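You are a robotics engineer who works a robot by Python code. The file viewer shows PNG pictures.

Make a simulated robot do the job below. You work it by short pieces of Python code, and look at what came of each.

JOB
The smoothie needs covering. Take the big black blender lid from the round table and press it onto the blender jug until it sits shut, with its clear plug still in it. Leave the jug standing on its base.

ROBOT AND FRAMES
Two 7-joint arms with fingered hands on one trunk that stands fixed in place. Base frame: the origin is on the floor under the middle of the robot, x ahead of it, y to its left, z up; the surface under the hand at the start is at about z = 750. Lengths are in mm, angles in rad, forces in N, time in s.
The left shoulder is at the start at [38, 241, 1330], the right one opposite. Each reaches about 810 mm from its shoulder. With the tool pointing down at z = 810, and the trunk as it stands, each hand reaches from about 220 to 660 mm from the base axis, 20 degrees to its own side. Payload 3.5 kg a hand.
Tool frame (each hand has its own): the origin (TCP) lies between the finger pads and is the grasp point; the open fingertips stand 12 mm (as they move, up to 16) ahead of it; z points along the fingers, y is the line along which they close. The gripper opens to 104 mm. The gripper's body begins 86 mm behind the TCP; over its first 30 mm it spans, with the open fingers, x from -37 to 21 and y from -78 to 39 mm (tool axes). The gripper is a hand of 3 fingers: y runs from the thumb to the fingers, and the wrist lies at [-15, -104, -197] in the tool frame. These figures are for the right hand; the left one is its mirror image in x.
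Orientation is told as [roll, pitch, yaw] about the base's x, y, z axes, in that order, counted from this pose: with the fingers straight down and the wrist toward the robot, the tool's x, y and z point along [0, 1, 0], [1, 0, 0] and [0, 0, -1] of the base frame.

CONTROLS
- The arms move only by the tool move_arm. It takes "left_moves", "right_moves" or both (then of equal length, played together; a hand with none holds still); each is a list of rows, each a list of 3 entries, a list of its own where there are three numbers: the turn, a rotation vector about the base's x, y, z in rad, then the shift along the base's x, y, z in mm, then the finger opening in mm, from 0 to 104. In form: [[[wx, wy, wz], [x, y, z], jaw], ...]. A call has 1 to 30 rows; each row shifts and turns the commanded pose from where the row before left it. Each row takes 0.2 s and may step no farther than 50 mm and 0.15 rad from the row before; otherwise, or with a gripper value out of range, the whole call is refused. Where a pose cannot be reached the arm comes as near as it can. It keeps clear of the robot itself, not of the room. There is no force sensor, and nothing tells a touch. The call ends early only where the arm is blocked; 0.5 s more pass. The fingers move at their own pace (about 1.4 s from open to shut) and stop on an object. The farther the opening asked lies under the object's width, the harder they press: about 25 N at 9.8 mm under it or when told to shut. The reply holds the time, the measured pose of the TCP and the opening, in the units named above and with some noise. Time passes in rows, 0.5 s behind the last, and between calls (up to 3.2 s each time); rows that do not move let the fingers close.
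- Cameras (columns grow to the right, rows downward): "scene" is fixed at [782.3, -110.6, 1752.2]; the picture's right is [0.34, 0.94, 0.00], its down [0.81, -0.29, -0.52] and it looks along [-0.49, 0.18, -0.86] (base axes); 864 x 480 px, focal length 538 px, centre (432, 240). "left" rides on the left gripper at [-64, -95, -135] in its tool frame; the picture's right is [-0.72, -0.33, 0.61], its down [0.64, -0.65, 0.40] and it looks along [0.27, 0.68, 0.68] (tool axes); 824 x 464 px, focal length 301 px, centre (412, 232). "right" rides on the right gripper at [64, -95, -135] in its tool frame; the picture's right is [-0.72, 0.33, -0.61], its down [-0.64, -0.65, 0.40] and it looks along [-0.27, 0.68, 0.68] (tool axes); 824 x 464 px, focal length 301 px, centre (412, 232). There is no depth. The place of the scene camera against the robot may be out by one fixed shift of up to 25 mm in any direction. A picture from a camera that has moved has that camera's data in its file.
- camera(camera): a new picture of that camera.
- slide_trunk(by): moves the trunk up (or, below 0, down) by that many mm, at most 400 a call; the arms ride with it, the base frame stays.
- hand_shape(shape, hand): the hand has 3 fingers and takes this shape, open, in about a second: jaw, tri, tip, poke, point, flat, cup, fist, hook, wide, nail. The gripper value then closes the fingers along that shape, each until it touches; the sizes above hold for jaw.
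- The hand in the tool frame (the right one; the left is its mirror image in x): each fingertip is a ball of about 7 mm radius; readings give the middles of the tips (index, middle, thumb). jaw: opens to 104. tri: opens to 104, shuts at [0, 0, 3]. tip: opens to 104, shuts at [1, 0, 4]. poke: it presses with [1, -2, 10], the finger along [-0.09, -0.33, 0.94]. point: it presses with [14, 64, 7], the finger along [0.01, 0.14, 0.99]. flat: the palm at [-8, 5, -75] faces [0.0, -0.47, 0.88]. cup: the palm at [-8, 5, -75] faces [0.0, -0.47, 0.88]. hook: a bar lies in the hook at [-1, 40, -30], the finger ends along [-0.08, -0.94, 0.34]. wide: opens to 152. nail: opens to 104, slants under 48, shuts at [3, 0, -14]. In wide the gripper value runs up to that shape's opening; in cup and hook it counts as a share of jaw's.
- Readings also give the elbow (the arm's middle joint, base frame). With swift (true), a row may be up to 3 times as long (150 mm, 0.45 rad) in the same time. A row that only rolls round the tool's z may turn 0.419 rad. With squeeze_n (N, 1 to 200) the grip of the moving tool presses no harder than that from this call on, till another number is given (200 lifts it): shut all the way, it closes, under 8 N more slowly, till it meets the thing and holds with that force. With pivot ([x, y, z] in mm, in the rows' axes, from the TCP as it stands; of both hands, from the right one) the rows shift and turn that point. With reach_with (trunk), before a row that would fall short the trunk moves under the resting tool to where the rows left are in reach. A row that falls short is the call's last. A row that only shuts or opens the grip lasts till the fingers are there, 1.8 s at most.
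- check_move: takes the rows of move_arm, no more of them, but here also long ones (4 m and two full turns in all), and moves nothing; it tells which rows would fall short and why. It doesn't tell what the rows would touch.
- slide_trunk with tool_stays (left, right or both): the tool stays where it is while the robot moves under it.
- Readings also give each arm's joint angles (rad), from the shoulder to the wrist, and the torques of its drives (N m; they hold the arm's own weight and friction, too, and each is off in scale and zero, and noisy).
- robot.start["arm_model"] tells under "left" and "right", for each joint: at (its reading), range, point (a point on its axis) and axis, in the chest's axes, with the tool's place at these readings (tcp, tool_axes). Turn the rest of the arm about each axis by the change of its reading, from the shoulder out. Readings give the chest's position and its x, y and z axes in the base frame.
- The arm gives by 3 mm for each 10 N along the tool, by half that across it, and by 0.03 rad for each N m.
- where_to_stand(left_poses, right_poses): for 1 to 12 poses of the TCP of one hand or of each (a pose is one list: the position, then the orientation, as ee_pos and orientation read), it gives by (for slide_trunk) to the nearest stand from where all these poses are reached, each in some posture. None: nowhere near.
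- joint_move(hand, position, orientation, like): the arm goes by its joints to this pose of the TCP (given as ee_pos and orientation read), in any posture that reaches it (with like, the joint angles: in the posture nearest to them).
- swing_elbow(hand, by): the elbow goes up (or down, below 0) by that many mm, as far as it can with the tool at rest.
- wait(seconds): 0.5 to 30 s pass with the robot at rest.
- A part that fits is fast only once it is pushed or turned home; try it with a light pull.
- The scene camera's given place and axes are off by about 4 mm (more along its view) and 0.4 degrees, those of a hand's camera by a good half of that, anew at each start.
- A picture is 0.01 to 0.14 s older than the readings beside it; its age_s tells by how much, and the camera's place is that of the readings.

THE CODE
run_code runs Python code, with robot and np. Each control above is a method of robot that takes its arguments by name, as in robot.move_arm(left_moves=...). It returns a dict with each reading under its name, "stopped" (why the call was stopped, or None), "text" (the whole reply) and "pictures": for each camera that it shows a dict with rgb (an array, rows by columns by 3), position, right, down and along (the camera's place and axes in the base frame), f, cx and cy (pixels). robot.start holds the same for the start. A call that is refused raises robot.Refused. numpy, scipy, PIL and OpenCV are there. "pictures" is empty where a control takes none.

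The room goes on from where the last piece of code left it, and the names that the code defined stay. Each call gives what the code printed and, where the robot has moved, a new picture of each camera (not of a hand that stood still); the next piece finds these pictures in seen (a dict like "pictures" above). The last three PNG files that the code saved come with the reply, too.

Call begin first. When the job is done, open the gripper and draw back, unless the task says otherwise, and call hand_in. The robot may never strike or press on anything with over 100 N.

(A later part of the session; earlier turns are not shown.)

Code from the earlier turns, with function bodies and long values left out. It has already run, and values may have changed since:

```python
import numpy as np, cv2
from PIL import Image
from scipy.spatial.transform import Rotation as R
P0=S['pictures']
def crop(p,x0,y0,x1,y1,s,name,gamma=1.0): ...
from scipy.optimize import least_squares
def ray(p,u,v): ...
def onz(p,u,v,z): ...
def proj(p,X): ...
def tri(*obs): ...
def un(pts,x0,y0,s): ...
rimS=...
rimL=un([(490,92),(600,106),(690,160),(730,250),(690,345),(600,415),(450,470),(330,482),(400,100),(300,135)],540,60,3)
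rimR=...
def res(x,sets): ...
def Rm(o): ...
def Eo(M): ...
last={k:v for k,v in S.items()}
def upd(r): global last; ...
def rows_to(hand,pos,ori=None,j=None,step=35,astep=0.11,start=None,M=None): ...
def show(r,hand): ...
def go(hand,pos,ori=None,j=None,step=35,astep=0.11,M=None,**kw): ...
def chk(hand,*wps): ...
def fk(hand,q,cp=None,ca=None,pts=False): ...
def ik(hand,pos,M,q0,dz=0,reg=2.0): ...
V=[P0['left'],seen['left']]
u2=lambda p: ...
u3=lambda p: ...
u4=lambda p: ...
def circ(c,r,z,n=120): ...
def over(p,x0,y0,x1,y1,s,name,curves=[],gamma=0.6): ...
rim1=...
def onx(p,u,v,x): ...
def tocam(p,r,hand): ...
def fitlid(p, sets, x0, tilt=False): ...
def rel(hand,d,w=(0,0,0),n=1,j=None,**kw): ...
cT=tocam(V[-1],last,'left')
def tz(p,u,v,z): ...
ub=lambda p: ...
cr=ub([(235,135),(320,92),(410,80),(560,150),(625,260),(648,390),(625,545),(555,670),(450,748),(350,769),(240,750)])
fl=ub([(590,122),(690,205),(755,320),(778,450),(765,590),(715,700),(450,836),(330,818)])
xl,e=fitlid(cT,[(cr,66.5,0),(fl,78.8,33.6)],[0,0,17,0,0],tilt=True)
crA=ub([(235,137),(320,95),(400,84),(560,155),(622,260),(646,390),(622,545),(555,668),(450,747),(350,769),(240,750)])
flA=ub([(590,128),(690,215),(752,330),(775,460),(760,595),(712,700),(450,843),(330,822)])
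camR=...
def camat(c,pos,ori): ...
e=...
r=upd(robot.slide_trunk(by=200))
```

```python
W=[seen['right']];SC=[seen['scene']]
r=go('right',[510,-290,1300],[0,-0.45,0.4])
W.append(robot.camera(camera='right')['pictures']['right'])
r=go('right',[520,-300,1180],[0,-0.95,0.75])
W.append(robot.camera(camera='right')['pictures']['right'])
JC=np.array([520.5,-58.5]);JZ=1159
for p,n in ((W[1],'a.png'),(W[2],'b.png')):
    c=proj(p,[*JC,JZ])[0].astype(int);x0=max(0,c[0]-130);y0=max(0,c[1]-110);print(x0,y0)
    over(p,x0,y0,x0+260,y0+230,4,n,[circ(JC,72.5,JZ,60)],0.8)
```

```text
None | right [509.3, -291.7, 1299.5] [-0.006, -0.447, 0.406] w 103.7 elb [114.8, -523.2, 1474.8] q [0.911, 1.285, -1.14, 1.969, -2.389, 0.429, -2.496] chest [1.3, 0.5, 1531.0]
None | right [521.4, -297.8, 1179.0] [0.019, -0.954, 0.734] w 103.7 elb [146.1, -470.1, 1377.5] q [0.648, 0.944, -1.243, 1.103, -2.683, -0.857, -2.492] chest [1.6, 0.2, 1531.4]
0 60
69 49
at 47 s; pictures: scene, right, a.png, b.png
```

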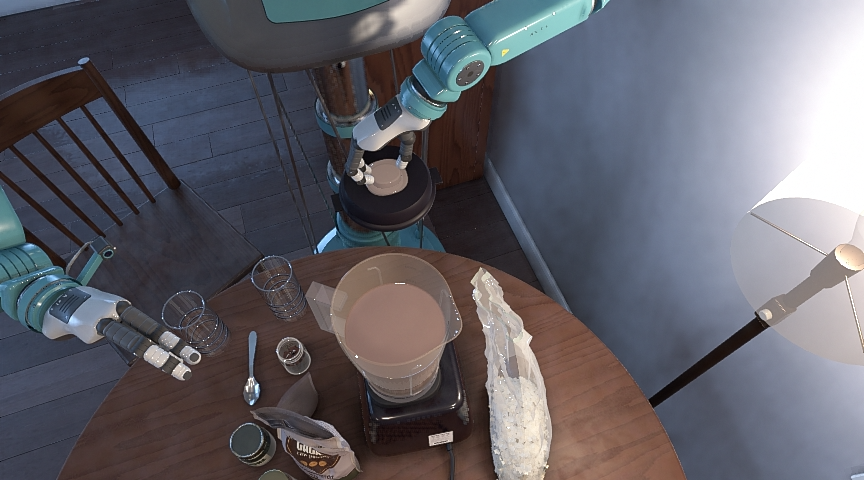

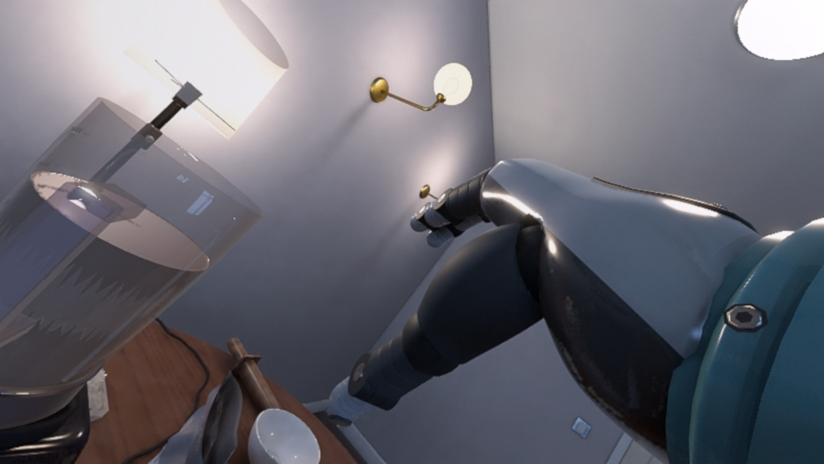

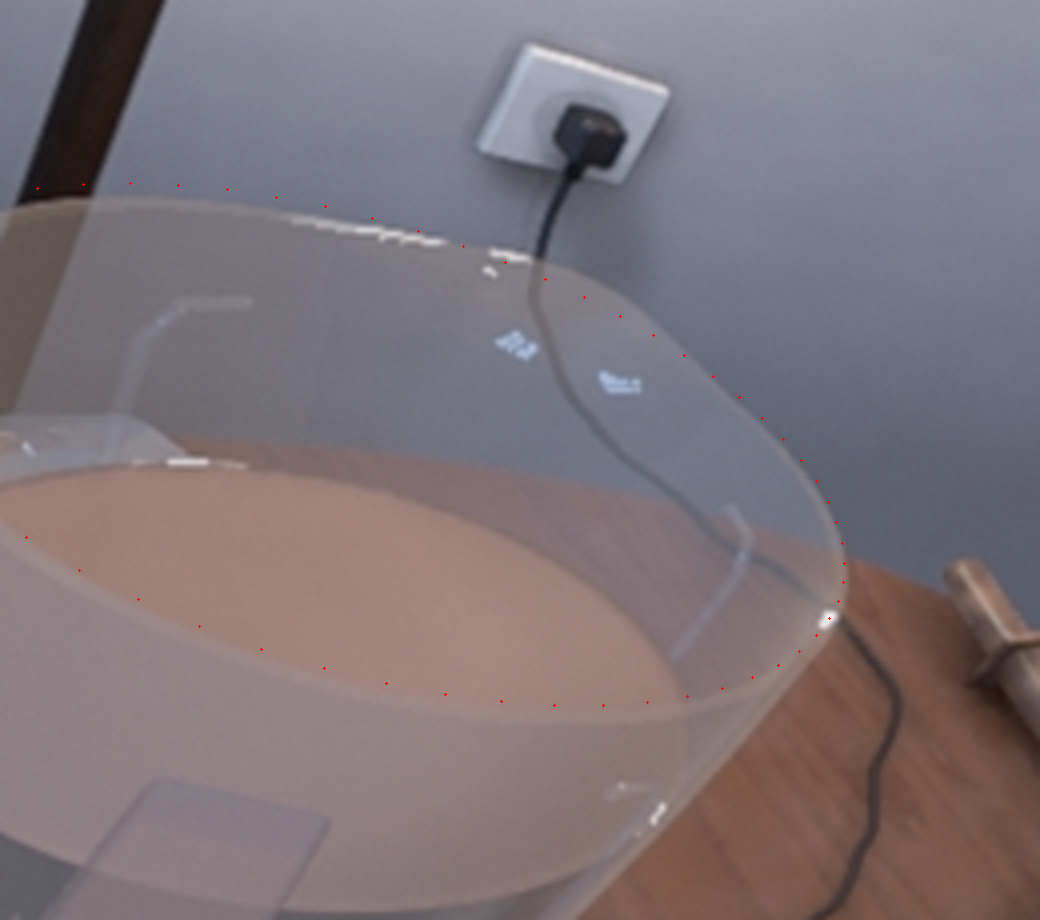

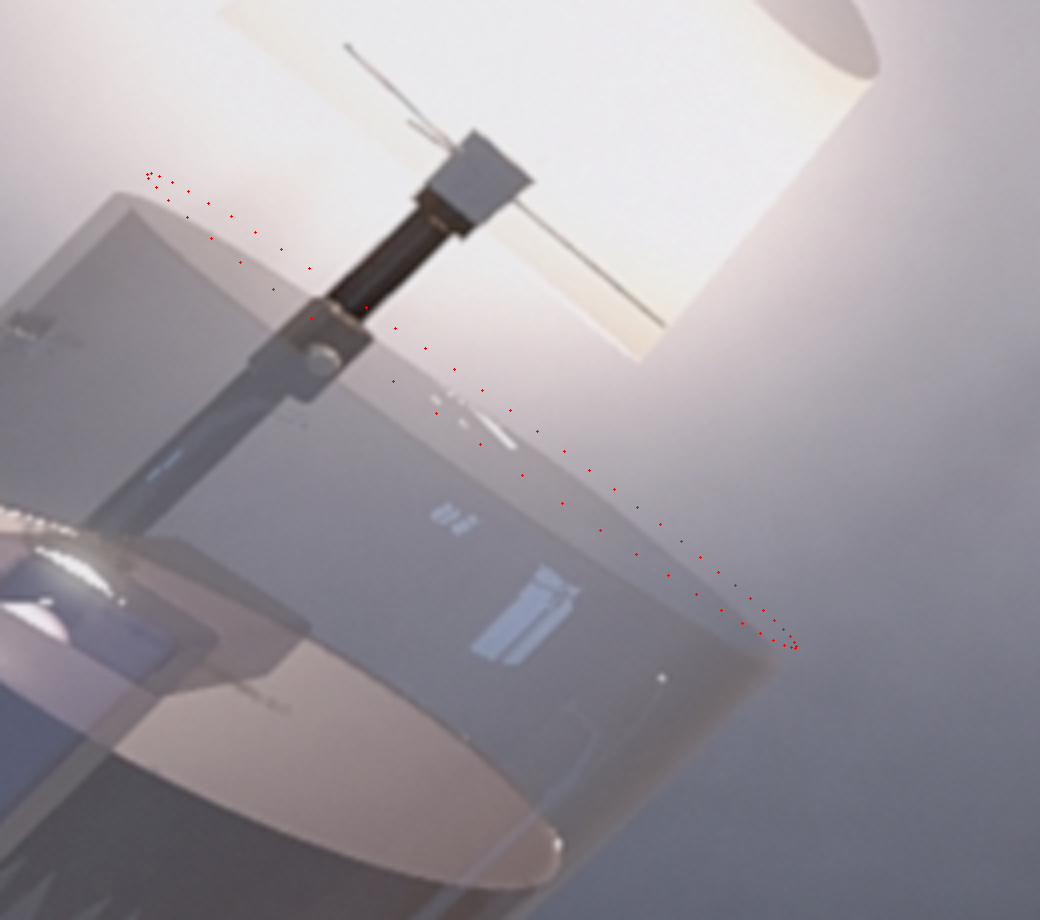

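```python
rimW1=un([(20,205),(110,197),(220,203),(800,455),(840,530),(846,590),(800,665),(700,712),(560,724),(400,705),(250,657),(100,585),(5,522)],0,60,4)
def fit2(p,pts,z,rad=None):
    g=lambda x:res([x[0],x[1],z,rad or x[2]],[(p,pts)])
    s=least_squares(g,[520,-58,73]);return s.x.round(1),np.abs(s.fun).max().round(1)
for z in (1155,1158):
    print(z,'S',fit2(P0['scene'],rimS,z),'L0',fit2(P0['left'],rimL,z),'L1',fit2(V[1],rim1,z),'R0',fit2(P0['right'],rimR,z),'W1',fit2(W[1],rimW1,z))
chk('left',([330,10,1200],[0,0,-1.2]),([370,0,1280],[0,0,-0.8]),([520,-58,1280],[0,0,-0.67]))
r=go('left',[325,10,1200],[0,0,-1.25],step=14,astep=0.05)
r=go('left',[375,0,1280],[0,0,-0.8],step=14,astep=0.06)
V.append(robot.camera(camera='left')['pictures']['left'])
W.append(robot.camera(camera='right')['pictures']['right'])
Image.fromarray(W[-1]['rgb']).save('a.png')
```

```text
1155 S (array([513.5, -65.5,  73.9]), np.float64(1.4)) L0 (array([521.2, -62.4,  72.8]), np.float64(1.2)) L1 (array([522.5, -61. ,  74.5]), np.float64(1.4)) R0 (array([524.7, -54.7,  73.4]), np.float64(0.8)) W1 (array([523.5, -58.4,  73.6]), np.float64(1.3))
1158 S (array([514.8, -65.7,  73.5]), np.float64(1.4)) L0 (array([519.6, -61. ,  72.1]), np.float64(1.2)) L1 (array([519.2, -58.6,  73.4]), np.float64(1.4)) R0 (array([523.1, -55.8,  72.6]), np.float64(0.8)) W1 (array([521.2, -61.4,  72.6]), np.float64(1.3))
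every row is in reach
left fingertips at the last pose, as now bent (base frame): [[536.0, -80.0, 1276.0], [547.0, -68.0, 1276.0], [498.0, -43.0, 1277.0]]
None | left [323.2, 7.1, 1200.5] [-0.001, -0.001, -1.258] w 38.3 elb [239.5, 386.2, 1377.1] q [0.939, 0.581, -1.353, 2.093, 0.93, -1.056, 0.187] chest [0.6, -0.6, 1531.6]
None | left [377.5, 0.4, 1279.0] [0.004, 0.002, -0.798] w 38.3 elb [270.2, 349.0, 1399.2] q [1.045, 0.463, -1.208, 2.115, 0.796, -1.393, 0.677] chest [0.5, -0.5, 1531.6]
at 51 s; pictures: scene, left, a.png
```

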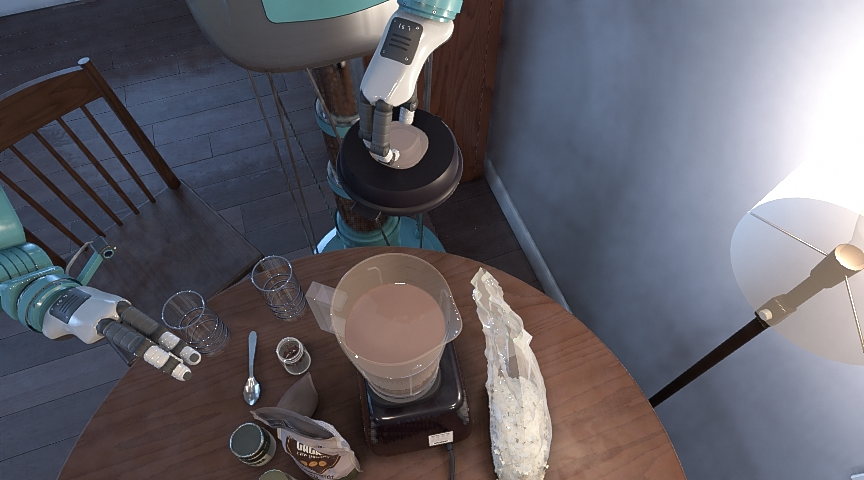

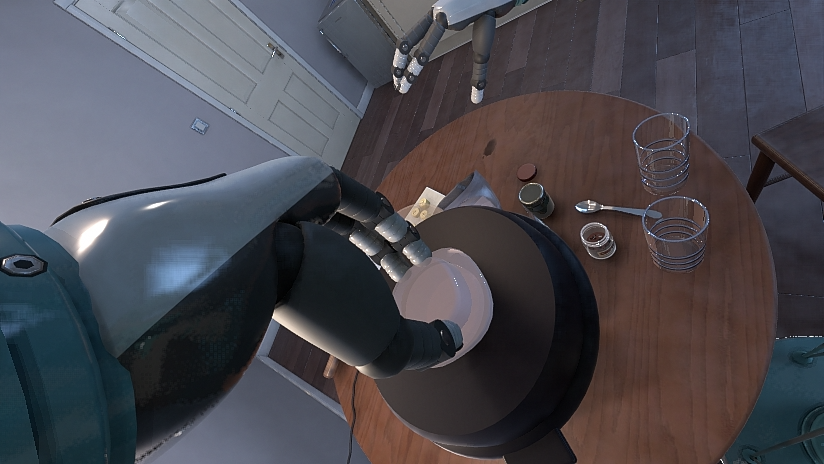

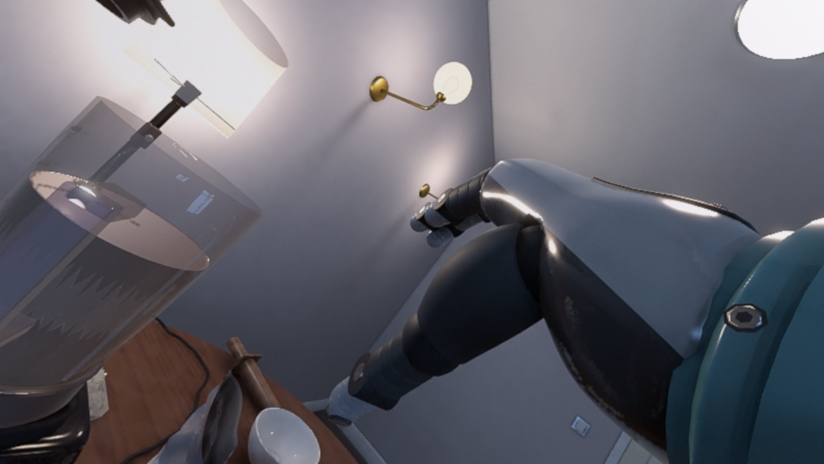

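```python
r=go('left',[521,-59,1268],[0,0,-0.67],step=14,astep=0.05)
def snap():
    return {k:robot.camera(camera=k)['pictures'][k] for k in('scene','right','left')}
A=snap()
crop(A['right'],70,10,340,250,4,'a.png',0.7)
crop(A['scene'],300,200,500,400,5,'b.png',0.6)
```

```text
None | left [519.6, -59.2, 1268.5] [-0.003, -0.002, -0.667] w 37.9 elb [303.0, 253.3, 1421.0] q [1.169, 0.133, -1.197, 1.372, 0.822, -1.189, 0.475] chest [1.0, 1.2, 1531.2]
at 54 s; pictures: scene, left, a.png, b.png
```

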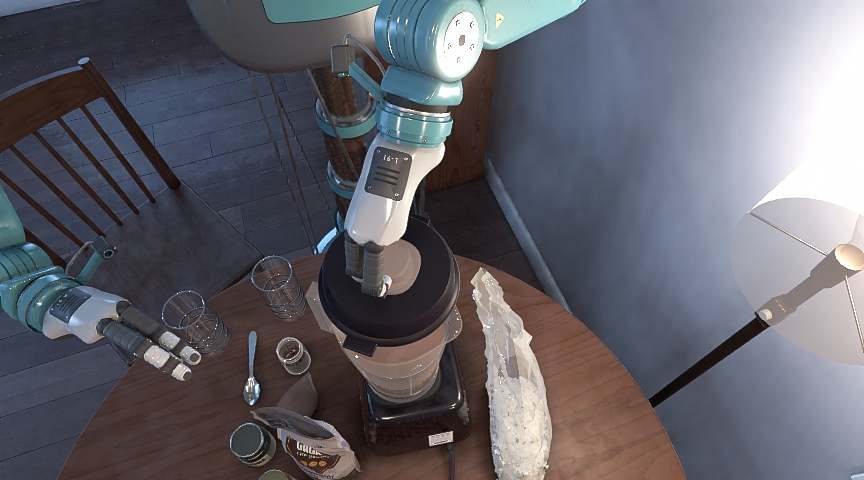

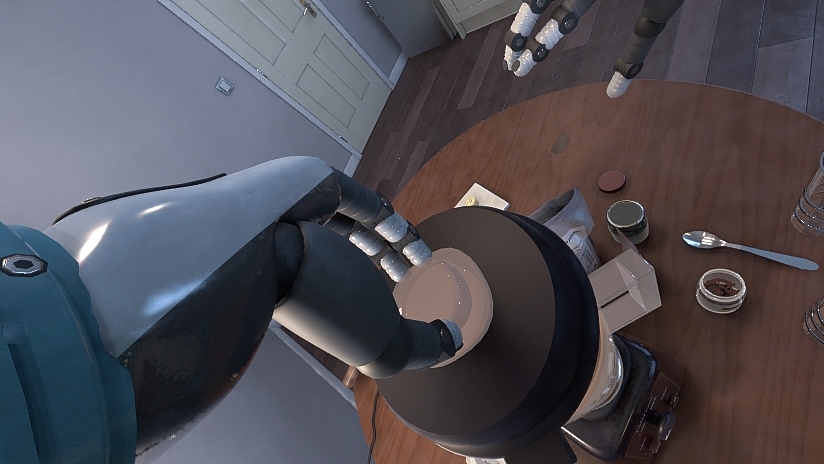

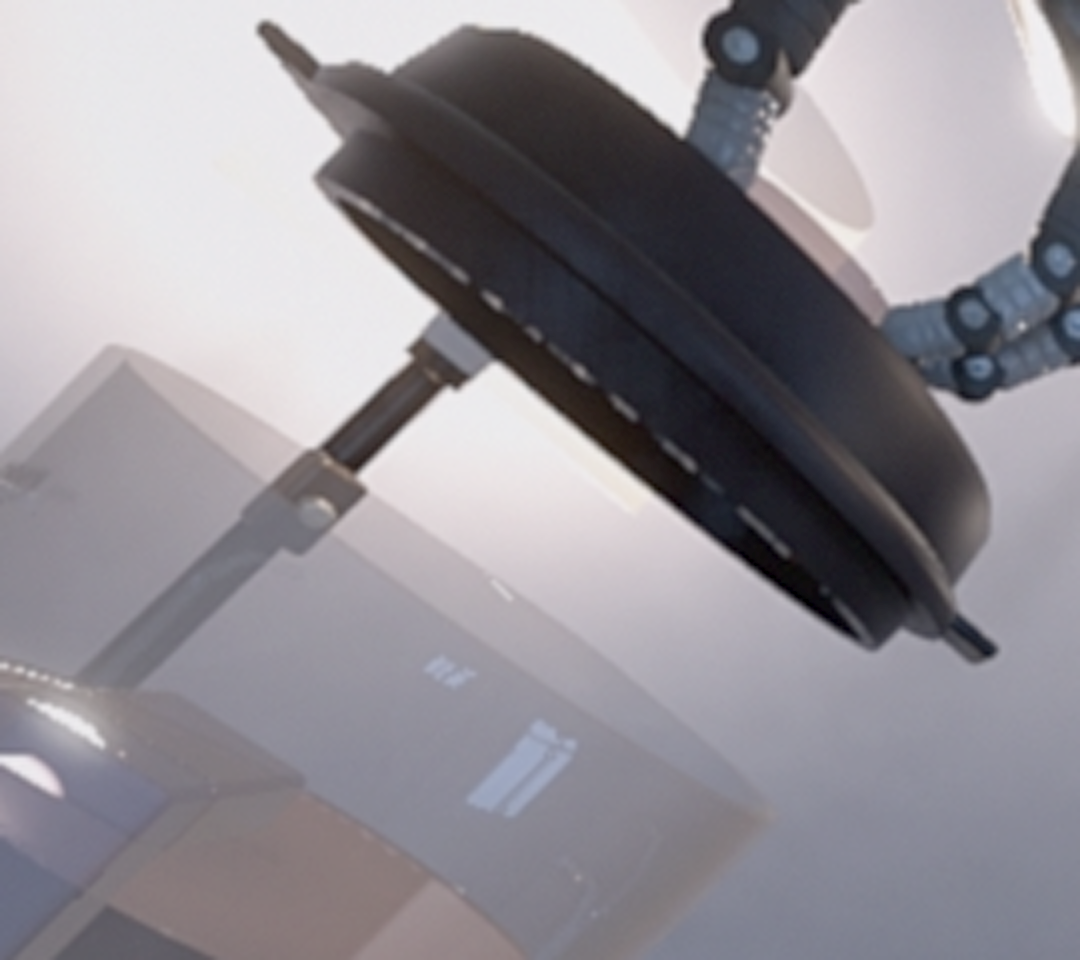

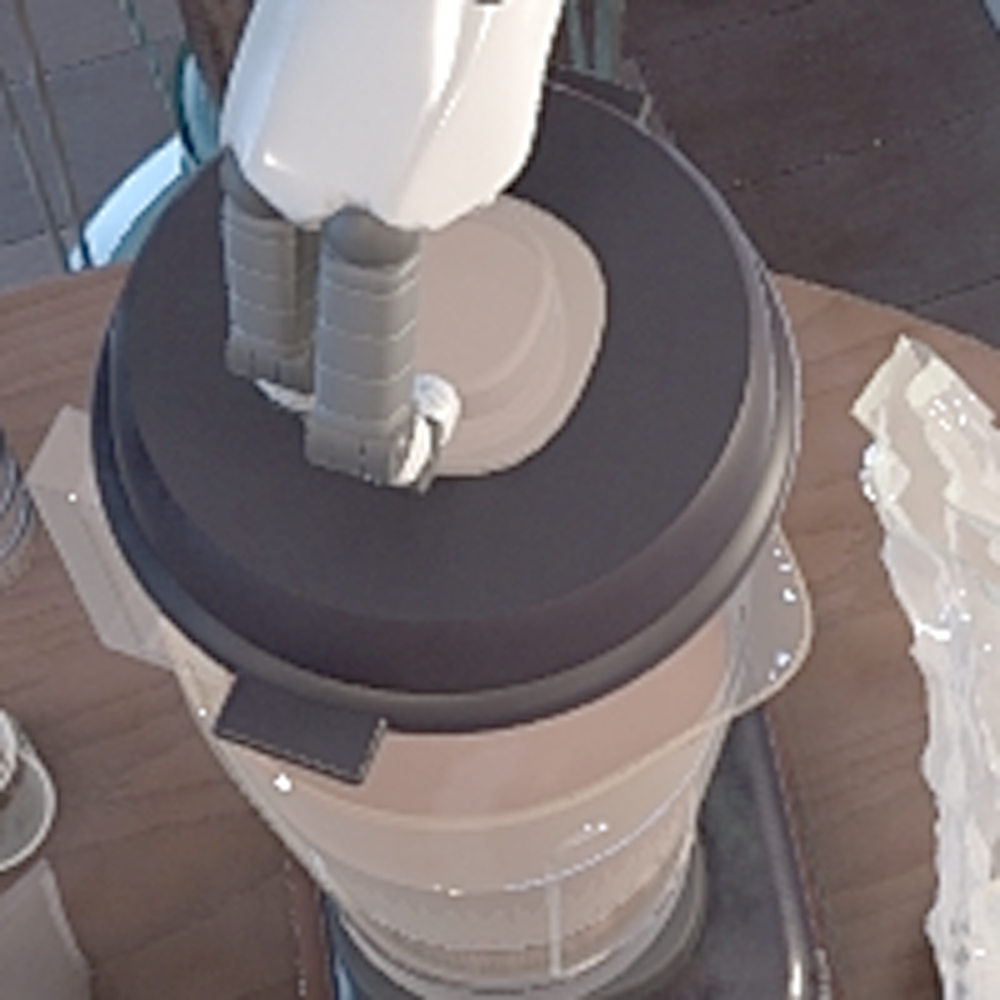

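```python
def rect(p,name,C=(522,-59),zr=(1110,1290),hw=110,s=5,gamma=0.6,grid=True):
    o=np.array(p['position']);d=np.array([C[0]-o[0],C[1]-o[1],0]);D=np.linalg.norm(d);d/=D;h=np.array([d[1],-d[0],0])
    uu,zz=np.meshgrid(np.arange(-hw,hw,1/s),np.arange(zr[1],zr[0],-1/s))
    X=np.array([C[0],C[1],0])+uu[...,None]*h+zz[...,None]*np.array([0,0,1.])
    q=proj(p,X.reshape(-1,3)).reshape(*uu.shape,2).astype(np.float32)
    im=cv2.remap(p['rgb'],q[...,0],q[...,1],cv2.INTER_CUBIC)
    im=np.ascontiguousarray((255*(im/255.)**gamma).astype(np.uint8))
    if grid:
        for u in range(-100,101,10):
            for z in range(int(np.ceil(zr[0]/10)*10),zr[1],10):
                cv2.circle(im,(int((u+hw)*s),int((zr[1]-z)*s)),1,(255,0,0) if u else (0,255,0),-1)
        for z in range(int(np.ceil(zr[0]/20)*20),zr[1],20): cv2.putText(im,str(z),(2,int((zr[1]-z)*s)+4),0,0.45,(255,0,0),1)
    Image.fromarray(im).save(name);print('cam',o.round(1),'D',round(D),'h',h,'d',d)
    return im
im=rect(A['right'],'a.png')
ub=lambda p:un(p,300,200,5)
crS=ub([(130,360),(160,480),(260,580),(430,620),(600,575),(715,440),(748,300),(700,180),(170,215)])
flS=ub([(92,420),(120,560),(190,650),(450,733),(600,700),(730,595),(795,460),(795,360)])
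for z in (1250,1247):
    print(z,fit2(A['scene'],crS,z),fit2(A['scene'],flS,z-33.6))
```

```text
cam [ 356.1 -361.6 1182.5] D 345 h [ 0.877 -0.481  0.   ] d [0.481 0.877 0.   ]
1250 (array([510.8, -62.5,  65.9]), np.float64(1.8)) (array([510. , -63. ,  78.7]), np.float64(0.6))
1247 (array([509.2, -62.2,  66.3]), np.float64(1.8)) (array([508.5, -62.7,  79.2]), np.float64(0.6))
at 54 s; pictures: a.png
```

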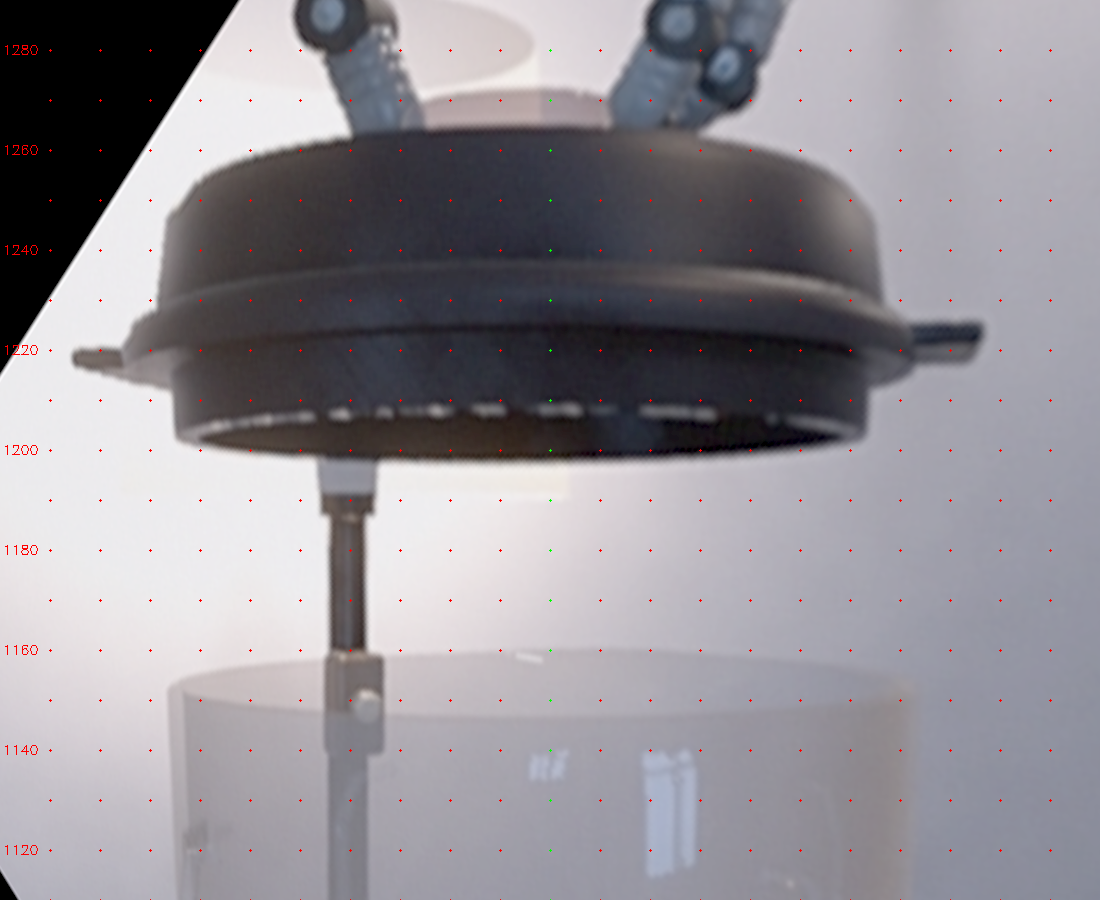

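```python
r=rel('left',[2.7,-3.4,-38],w=[0.0125,-0.0099,0],n=6)
A=snap()
im=rect(A['right'],'a.png',zr=(1110,1250))
crop(A['scene'],300,210,500,410,5,'b.png',0.6)
```

```text
None | left [523.6, -62.5, 1228.7] [0.01, -0.001, -0.668] w 37.9 elb [297.8, 244.1, 1403.9] q [1.115, 0.108, -1.23, 1.302, 0.768, -1.114, 0.459] chest [1.1, 0.8, 1531.2]
   tips [[-6.2, 25.5, 4.4], [10.6, 27.0, 3.9], [-0.6, -26.6, 2.2]] tau [14.7, -1.98, 7.33, 4.0, -0.24, 0.92, 0.08]
cam [ 356.2 -361.8 1182.5] D 345 h [ 0.877 -0.48   0.   ] d [0.48  0.877 0.   ]
at 55 s; pictures: scene, left, a.png, b.png
```

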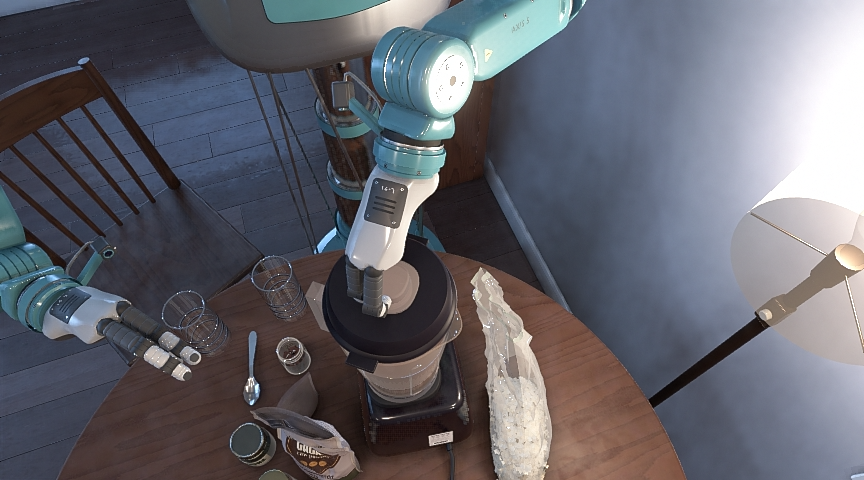

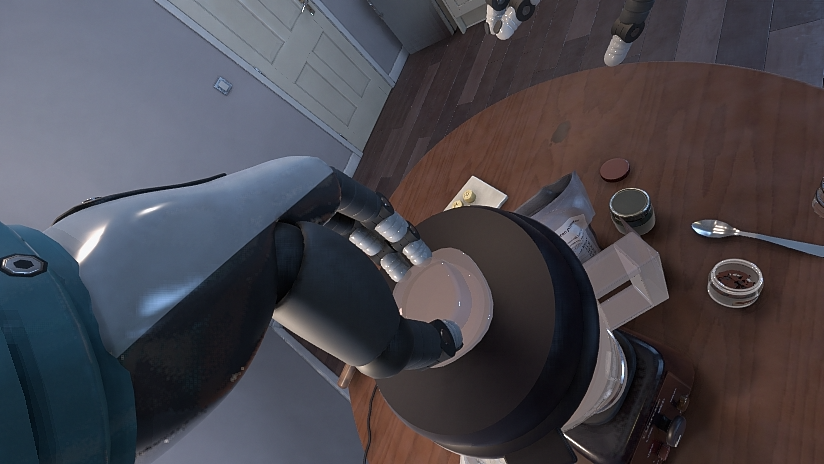

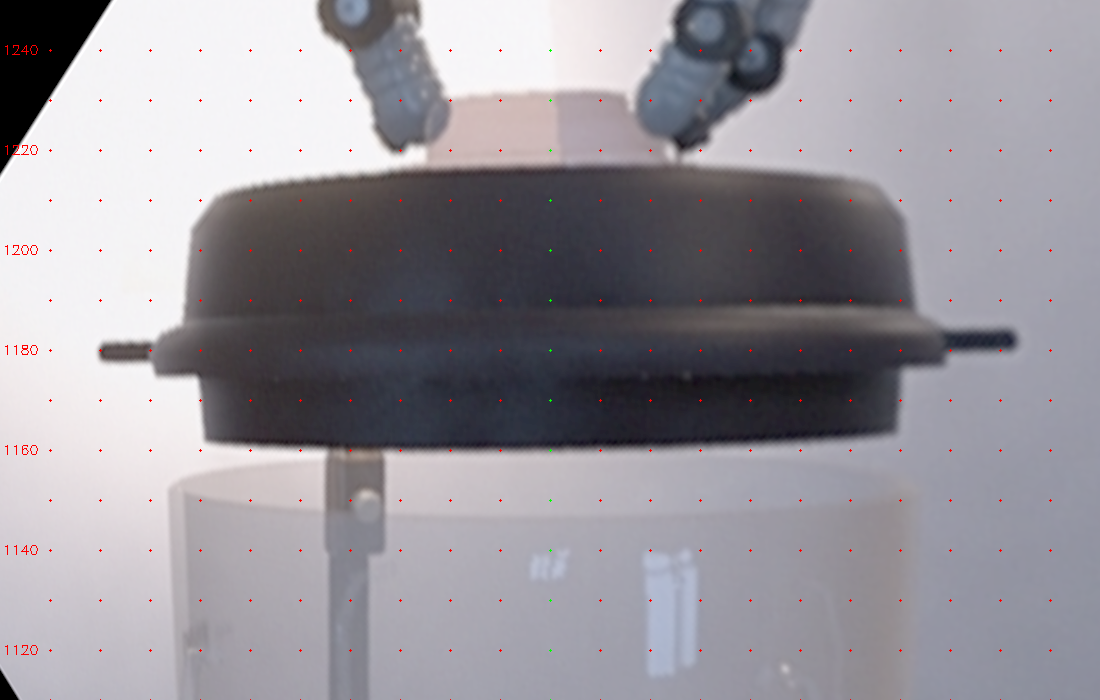

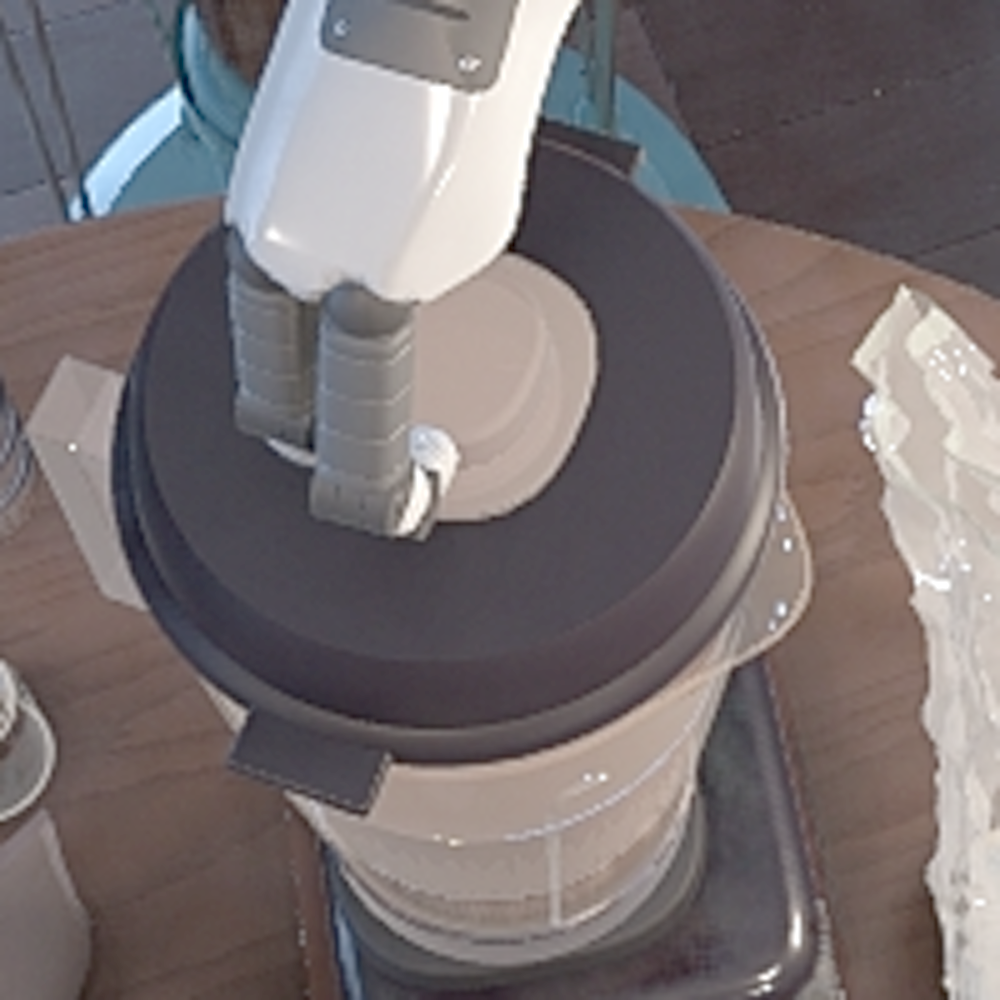

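```python
ub=lambda p:un(p,300,210,5)
flS=ub([(111,470),(135,580),(200,678),(450,766),(600,730),(720,635),(780,510),(785,420),(125,385)])
print(fit2(A['scene'],flS,1178),fit2(A['scene'],flS,1178,79))
crop(SC[0],300,210,500,410,5,'a.png',0.8)
g=im.astype(float).mean(2)
for z in (1148,1143,1138):
    row=g[int((1250-z)*5)-3:int((1250-z)*5)+4].mean(0);d=np.abs(np.gradient(cv2.GaussianBlur(row[None],(0,0),2)[0]))
    print(z,(np.argmax(d[150:178])+150)/5-110,(np.argmax(d[905:940])+905)/5-110)
for z in (1165,1170):
    row=g[int((1250-z)*5)-3:int((1250-z)*5)+4].mean(0);d=np.abs(np.gradient(cv2.GaussianBlur(row[None],(0,0),2)[0]))
    print(z,(np.argmax(d[150:240])+150)/5-110,(np.argmax(d[860:940])+860)/5-110)
Image.fromarray(np.clip((im[400:,:].astype(float)-150)*3,0,255).astype(np.uint8)).save('b.png')
```

```text
(array([513.8, -65.9,  78.9]), np.float64(0.3)) (array([513.7, -65.9,  73. ]), np.float64(0.4))
1148 -76.4 71.6
1143 -76.2 71.0
1138 -76.0 71.0
1165 -69.4 69.4
1170 -70.2 70.19999999999999
at 55 s; pictures: a.png, b.png
```

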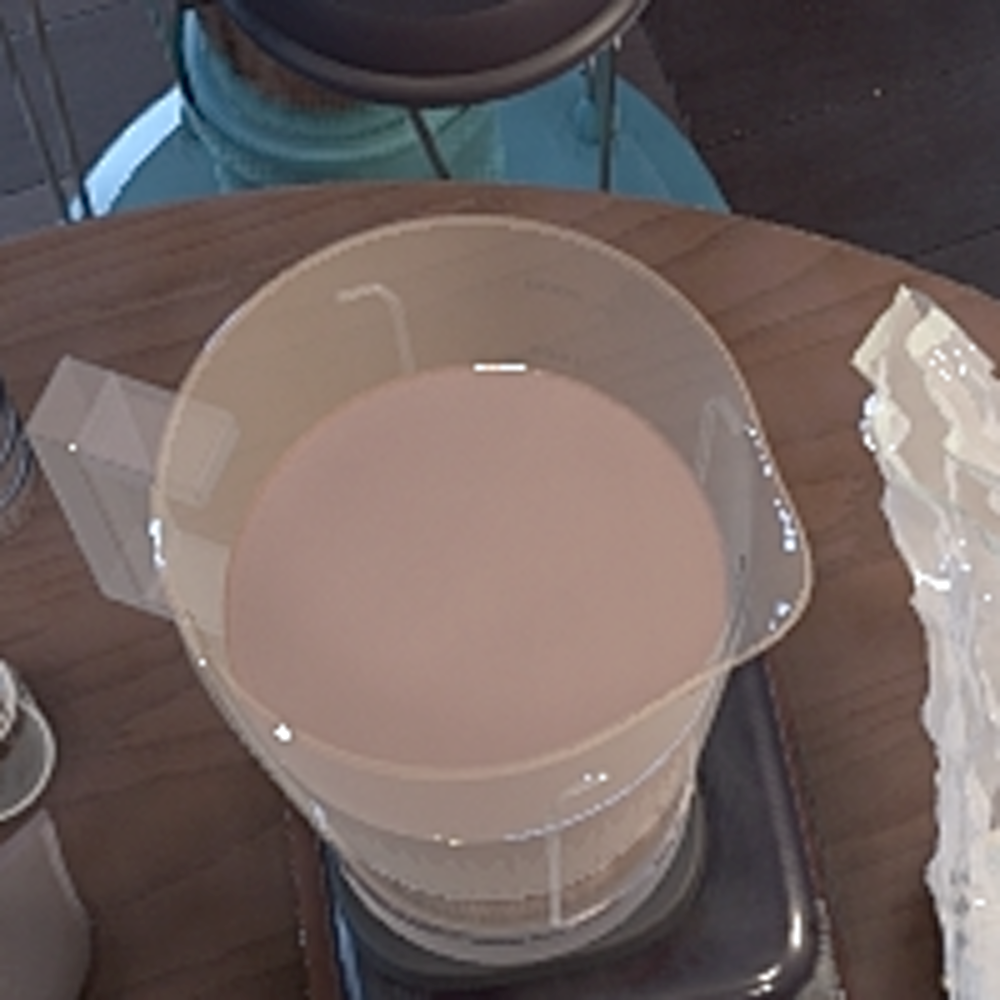

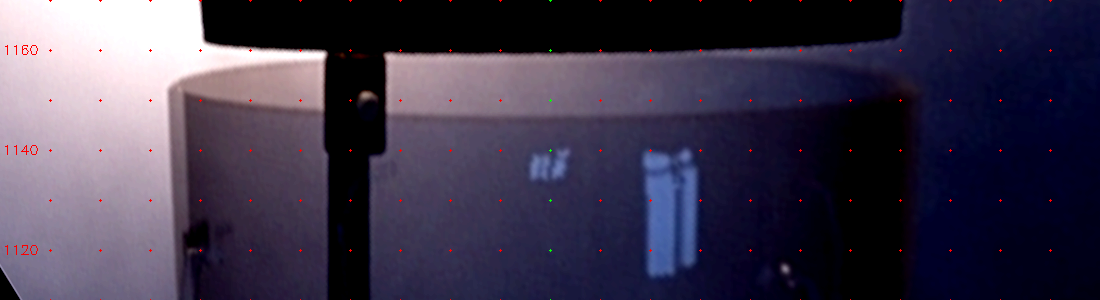

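```python
r=rel('left',[-0.5,0.3,-6],w=[0.0034,0.0061,0],n=3)
r=rel('left',[0,0,-9],n=5)
A=snap();im=rect(A['right'],'a.png',zr=(1110,1250))
```

```text
None | left [524.2, -61.9, 1224.2] [0.006, 0.007, -0.667] w 37.9 elb [295.4, 246.2, 1402.8] q [1.108, 0.105, -1.232, 1.288, 0.771, -1.108, 0.452] chest [1.2, 0.8, 1531.2]
   tips [[-6.2, 25.5, 4.4], [10.6, 27.0, 3.9], [-0.6, -26.6, 2.2]] tau [14.79, -1.89, 6.82, 3.96, -0.26, 0.85, 0.02]
None | left [522.8, -62.1, 1214.2] [0.006, 0.007, -0.667] w 37.9 elb [293.9, 244.5, 1397.7] q [1.093, 0.101, -1.237, 1.279, 0.759, -1.091, 0.45] chest [1.1, 0.9, 1531.2]
   tips [[-6.2, 25.5, 4.4], [10.6, 27.0, 3.9], [-0.6, -26.6, 2.2]] tau [14.88, -1.95, 6.73, 3.99, -0.3, 0.79, 0.15]
cam [ 356.3 -361.8 1182.4] D 345 h [ 0.877 -0.48   0.   ] d [0.48  0.877 0.   ]
at 58 s; pictures: scene, left, a.png
```

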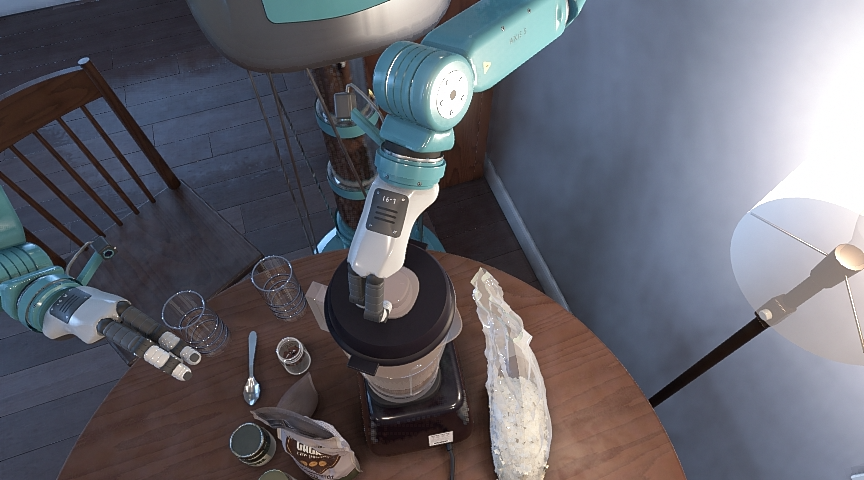

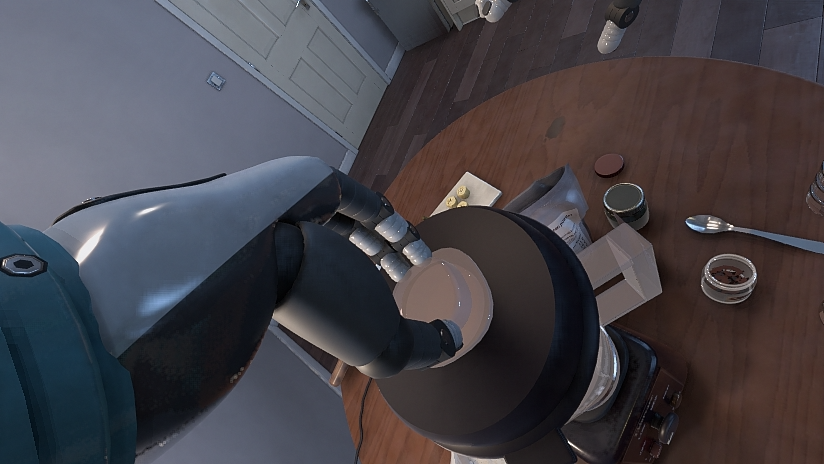

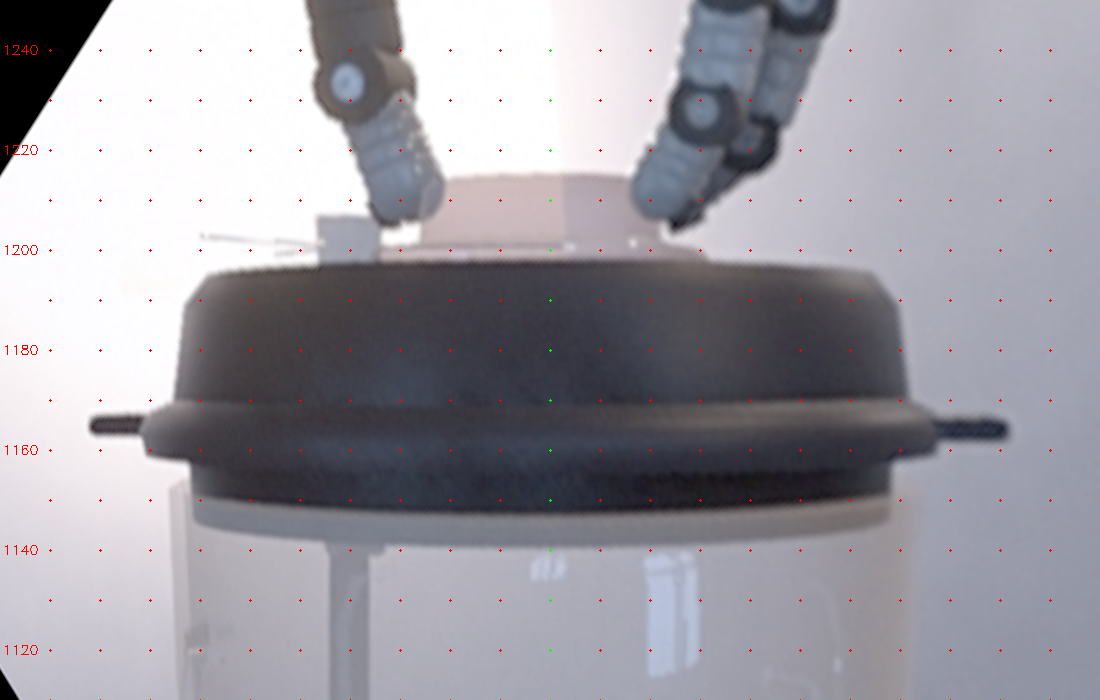

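```python
def jac(hand,q):
    p0,M0=fk(hand,q);J=np.zeros((6,7))
    for i in range(7):
        qq=np.array(q,float);qq[i]+=1e-4;p,M=fk(hand,qq);J[:3,i]=(p-p0)/1e-4/1000;J[3:,i]=R.from_matrix(M@M0.T).as_rotvec()/1e-4
    return J
tau0=np.array([14.8,-1.93,6.8,3.98,-0.28,0.83,0.08]);zc_cmd=1214.2
def force():
    J=jac('left',last['left_joint angles'])[:3];dt=np.array(last['left_joint torques'])-tau0
    return np.linalg.lstsq(J.T,dt,rcond=None)[0].round(1)
for i,d in enumerate((4,3,3,3)):
    r=rel('left',[0,0,-d],n=3);zc_cmd-=d
    F=force();print('   cmd',round(zc_cmd,1),'lag',round(r['left_ee_pos'][2]-zc_cmd,1),'F',F)
    if i in(1,3) or F[2]<-30:
        A=snap();rect(A['right'],'a.png' if i<2 else 'b.png',zr=(1110,1250))
    if F[2]<-30:break
```

```text
None | left [522.5, -62.5, 1210.1] [0.006, 0.007, -0.667] w 37.9 elb [293.5, 244.4, 1396.6] q [1.086, 0.099, -1.239, 1.269, 0.754, -1.08, 0.449] chest [1.2, 0.9, 1531.2]
   tips [[-6.2, 25.5, 4.4], [10.6, 27.0, 3.9], [-0.6, -26.6, 2.2]] tau [14.74, -1.7, 6.57, 4.08, -0.22, 0.76, 0.06]
   cmd 1210.2 lag -0.1 F [-0.8  0.7  0.3]
None | left [522.9, -62.0, 1208.2] [0.006, 0.007, -0.667] w 37.9 elb [293.5, 244.4, 1396.6] q [1.084, 0.099, -1.241, 1.265, 0.754, -1.077, 0.445] chest [1.1, 0.8, 1531.2]
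   tips [[-6.2, 25.5, 4.4], [10.6, 27.0, 3.9], [-0.6, -26.6, 2.2]] tau [14.43, -2.01, 6.32, 3.93, -0.31, 0.81, 0.11]
   cmd 1207.2 lag 1.0 F [ 0.1 -0.4 -1. ]
cam [ 356.3 -361.8 1182.4] D 345 h [ 0.877 -0.48   0.   ] d [0.48  0.877 0.   ]
None | left [523.7, -61.8, 1206.4] [0.009, 0.002, -0.666] w 38.4 elb [290.4, 245.4, 1398.5] q [1.082, 0.099, -1.241, 1.262, 0.75, -1.07, 0.443] chest [0.6, -0.2, 1531.2]
   tips [[-6.2, 25.5, 4.4], [10.6, 27.0, 3.9], [-0.6, -26.6, 2.2]] tau [12.03, -0.88, 4.82, 2.5, -0.11, 0.15, 0.04]
   cmd 1204.2 lag 2.2 F [ 0.4  0.3 -6. ]
None | left [523.6, -62.0, 1206.2] [0.009, 0.001, -0.665] w 38.4 elb [290.4, 245.4, 1398.5] q [1.08, 0.098, -1.241, 1.262, 0.749, -1.07, 0.445] chest [0.7, 0.2, 1531.2]
   tips [[-6.2, 25.5, 4.4], [10.6, 27.0, 3.9], [-0.6, -26.6, 2.2]] tau [9.65, -0.84, 3.42, 2.78, 0.14, 0.14, 0.11]
   cmd 1201.2 lag 5.0 F [-1.6 -0.  -9.2]
cam [ 355.7 -361.4 1182.7] D 345 h [ 0.876 -0.482  0.   ] d [0.482 0.876 0.   ]
at 61 s; pictures: scene, left, a.png, b.png
```

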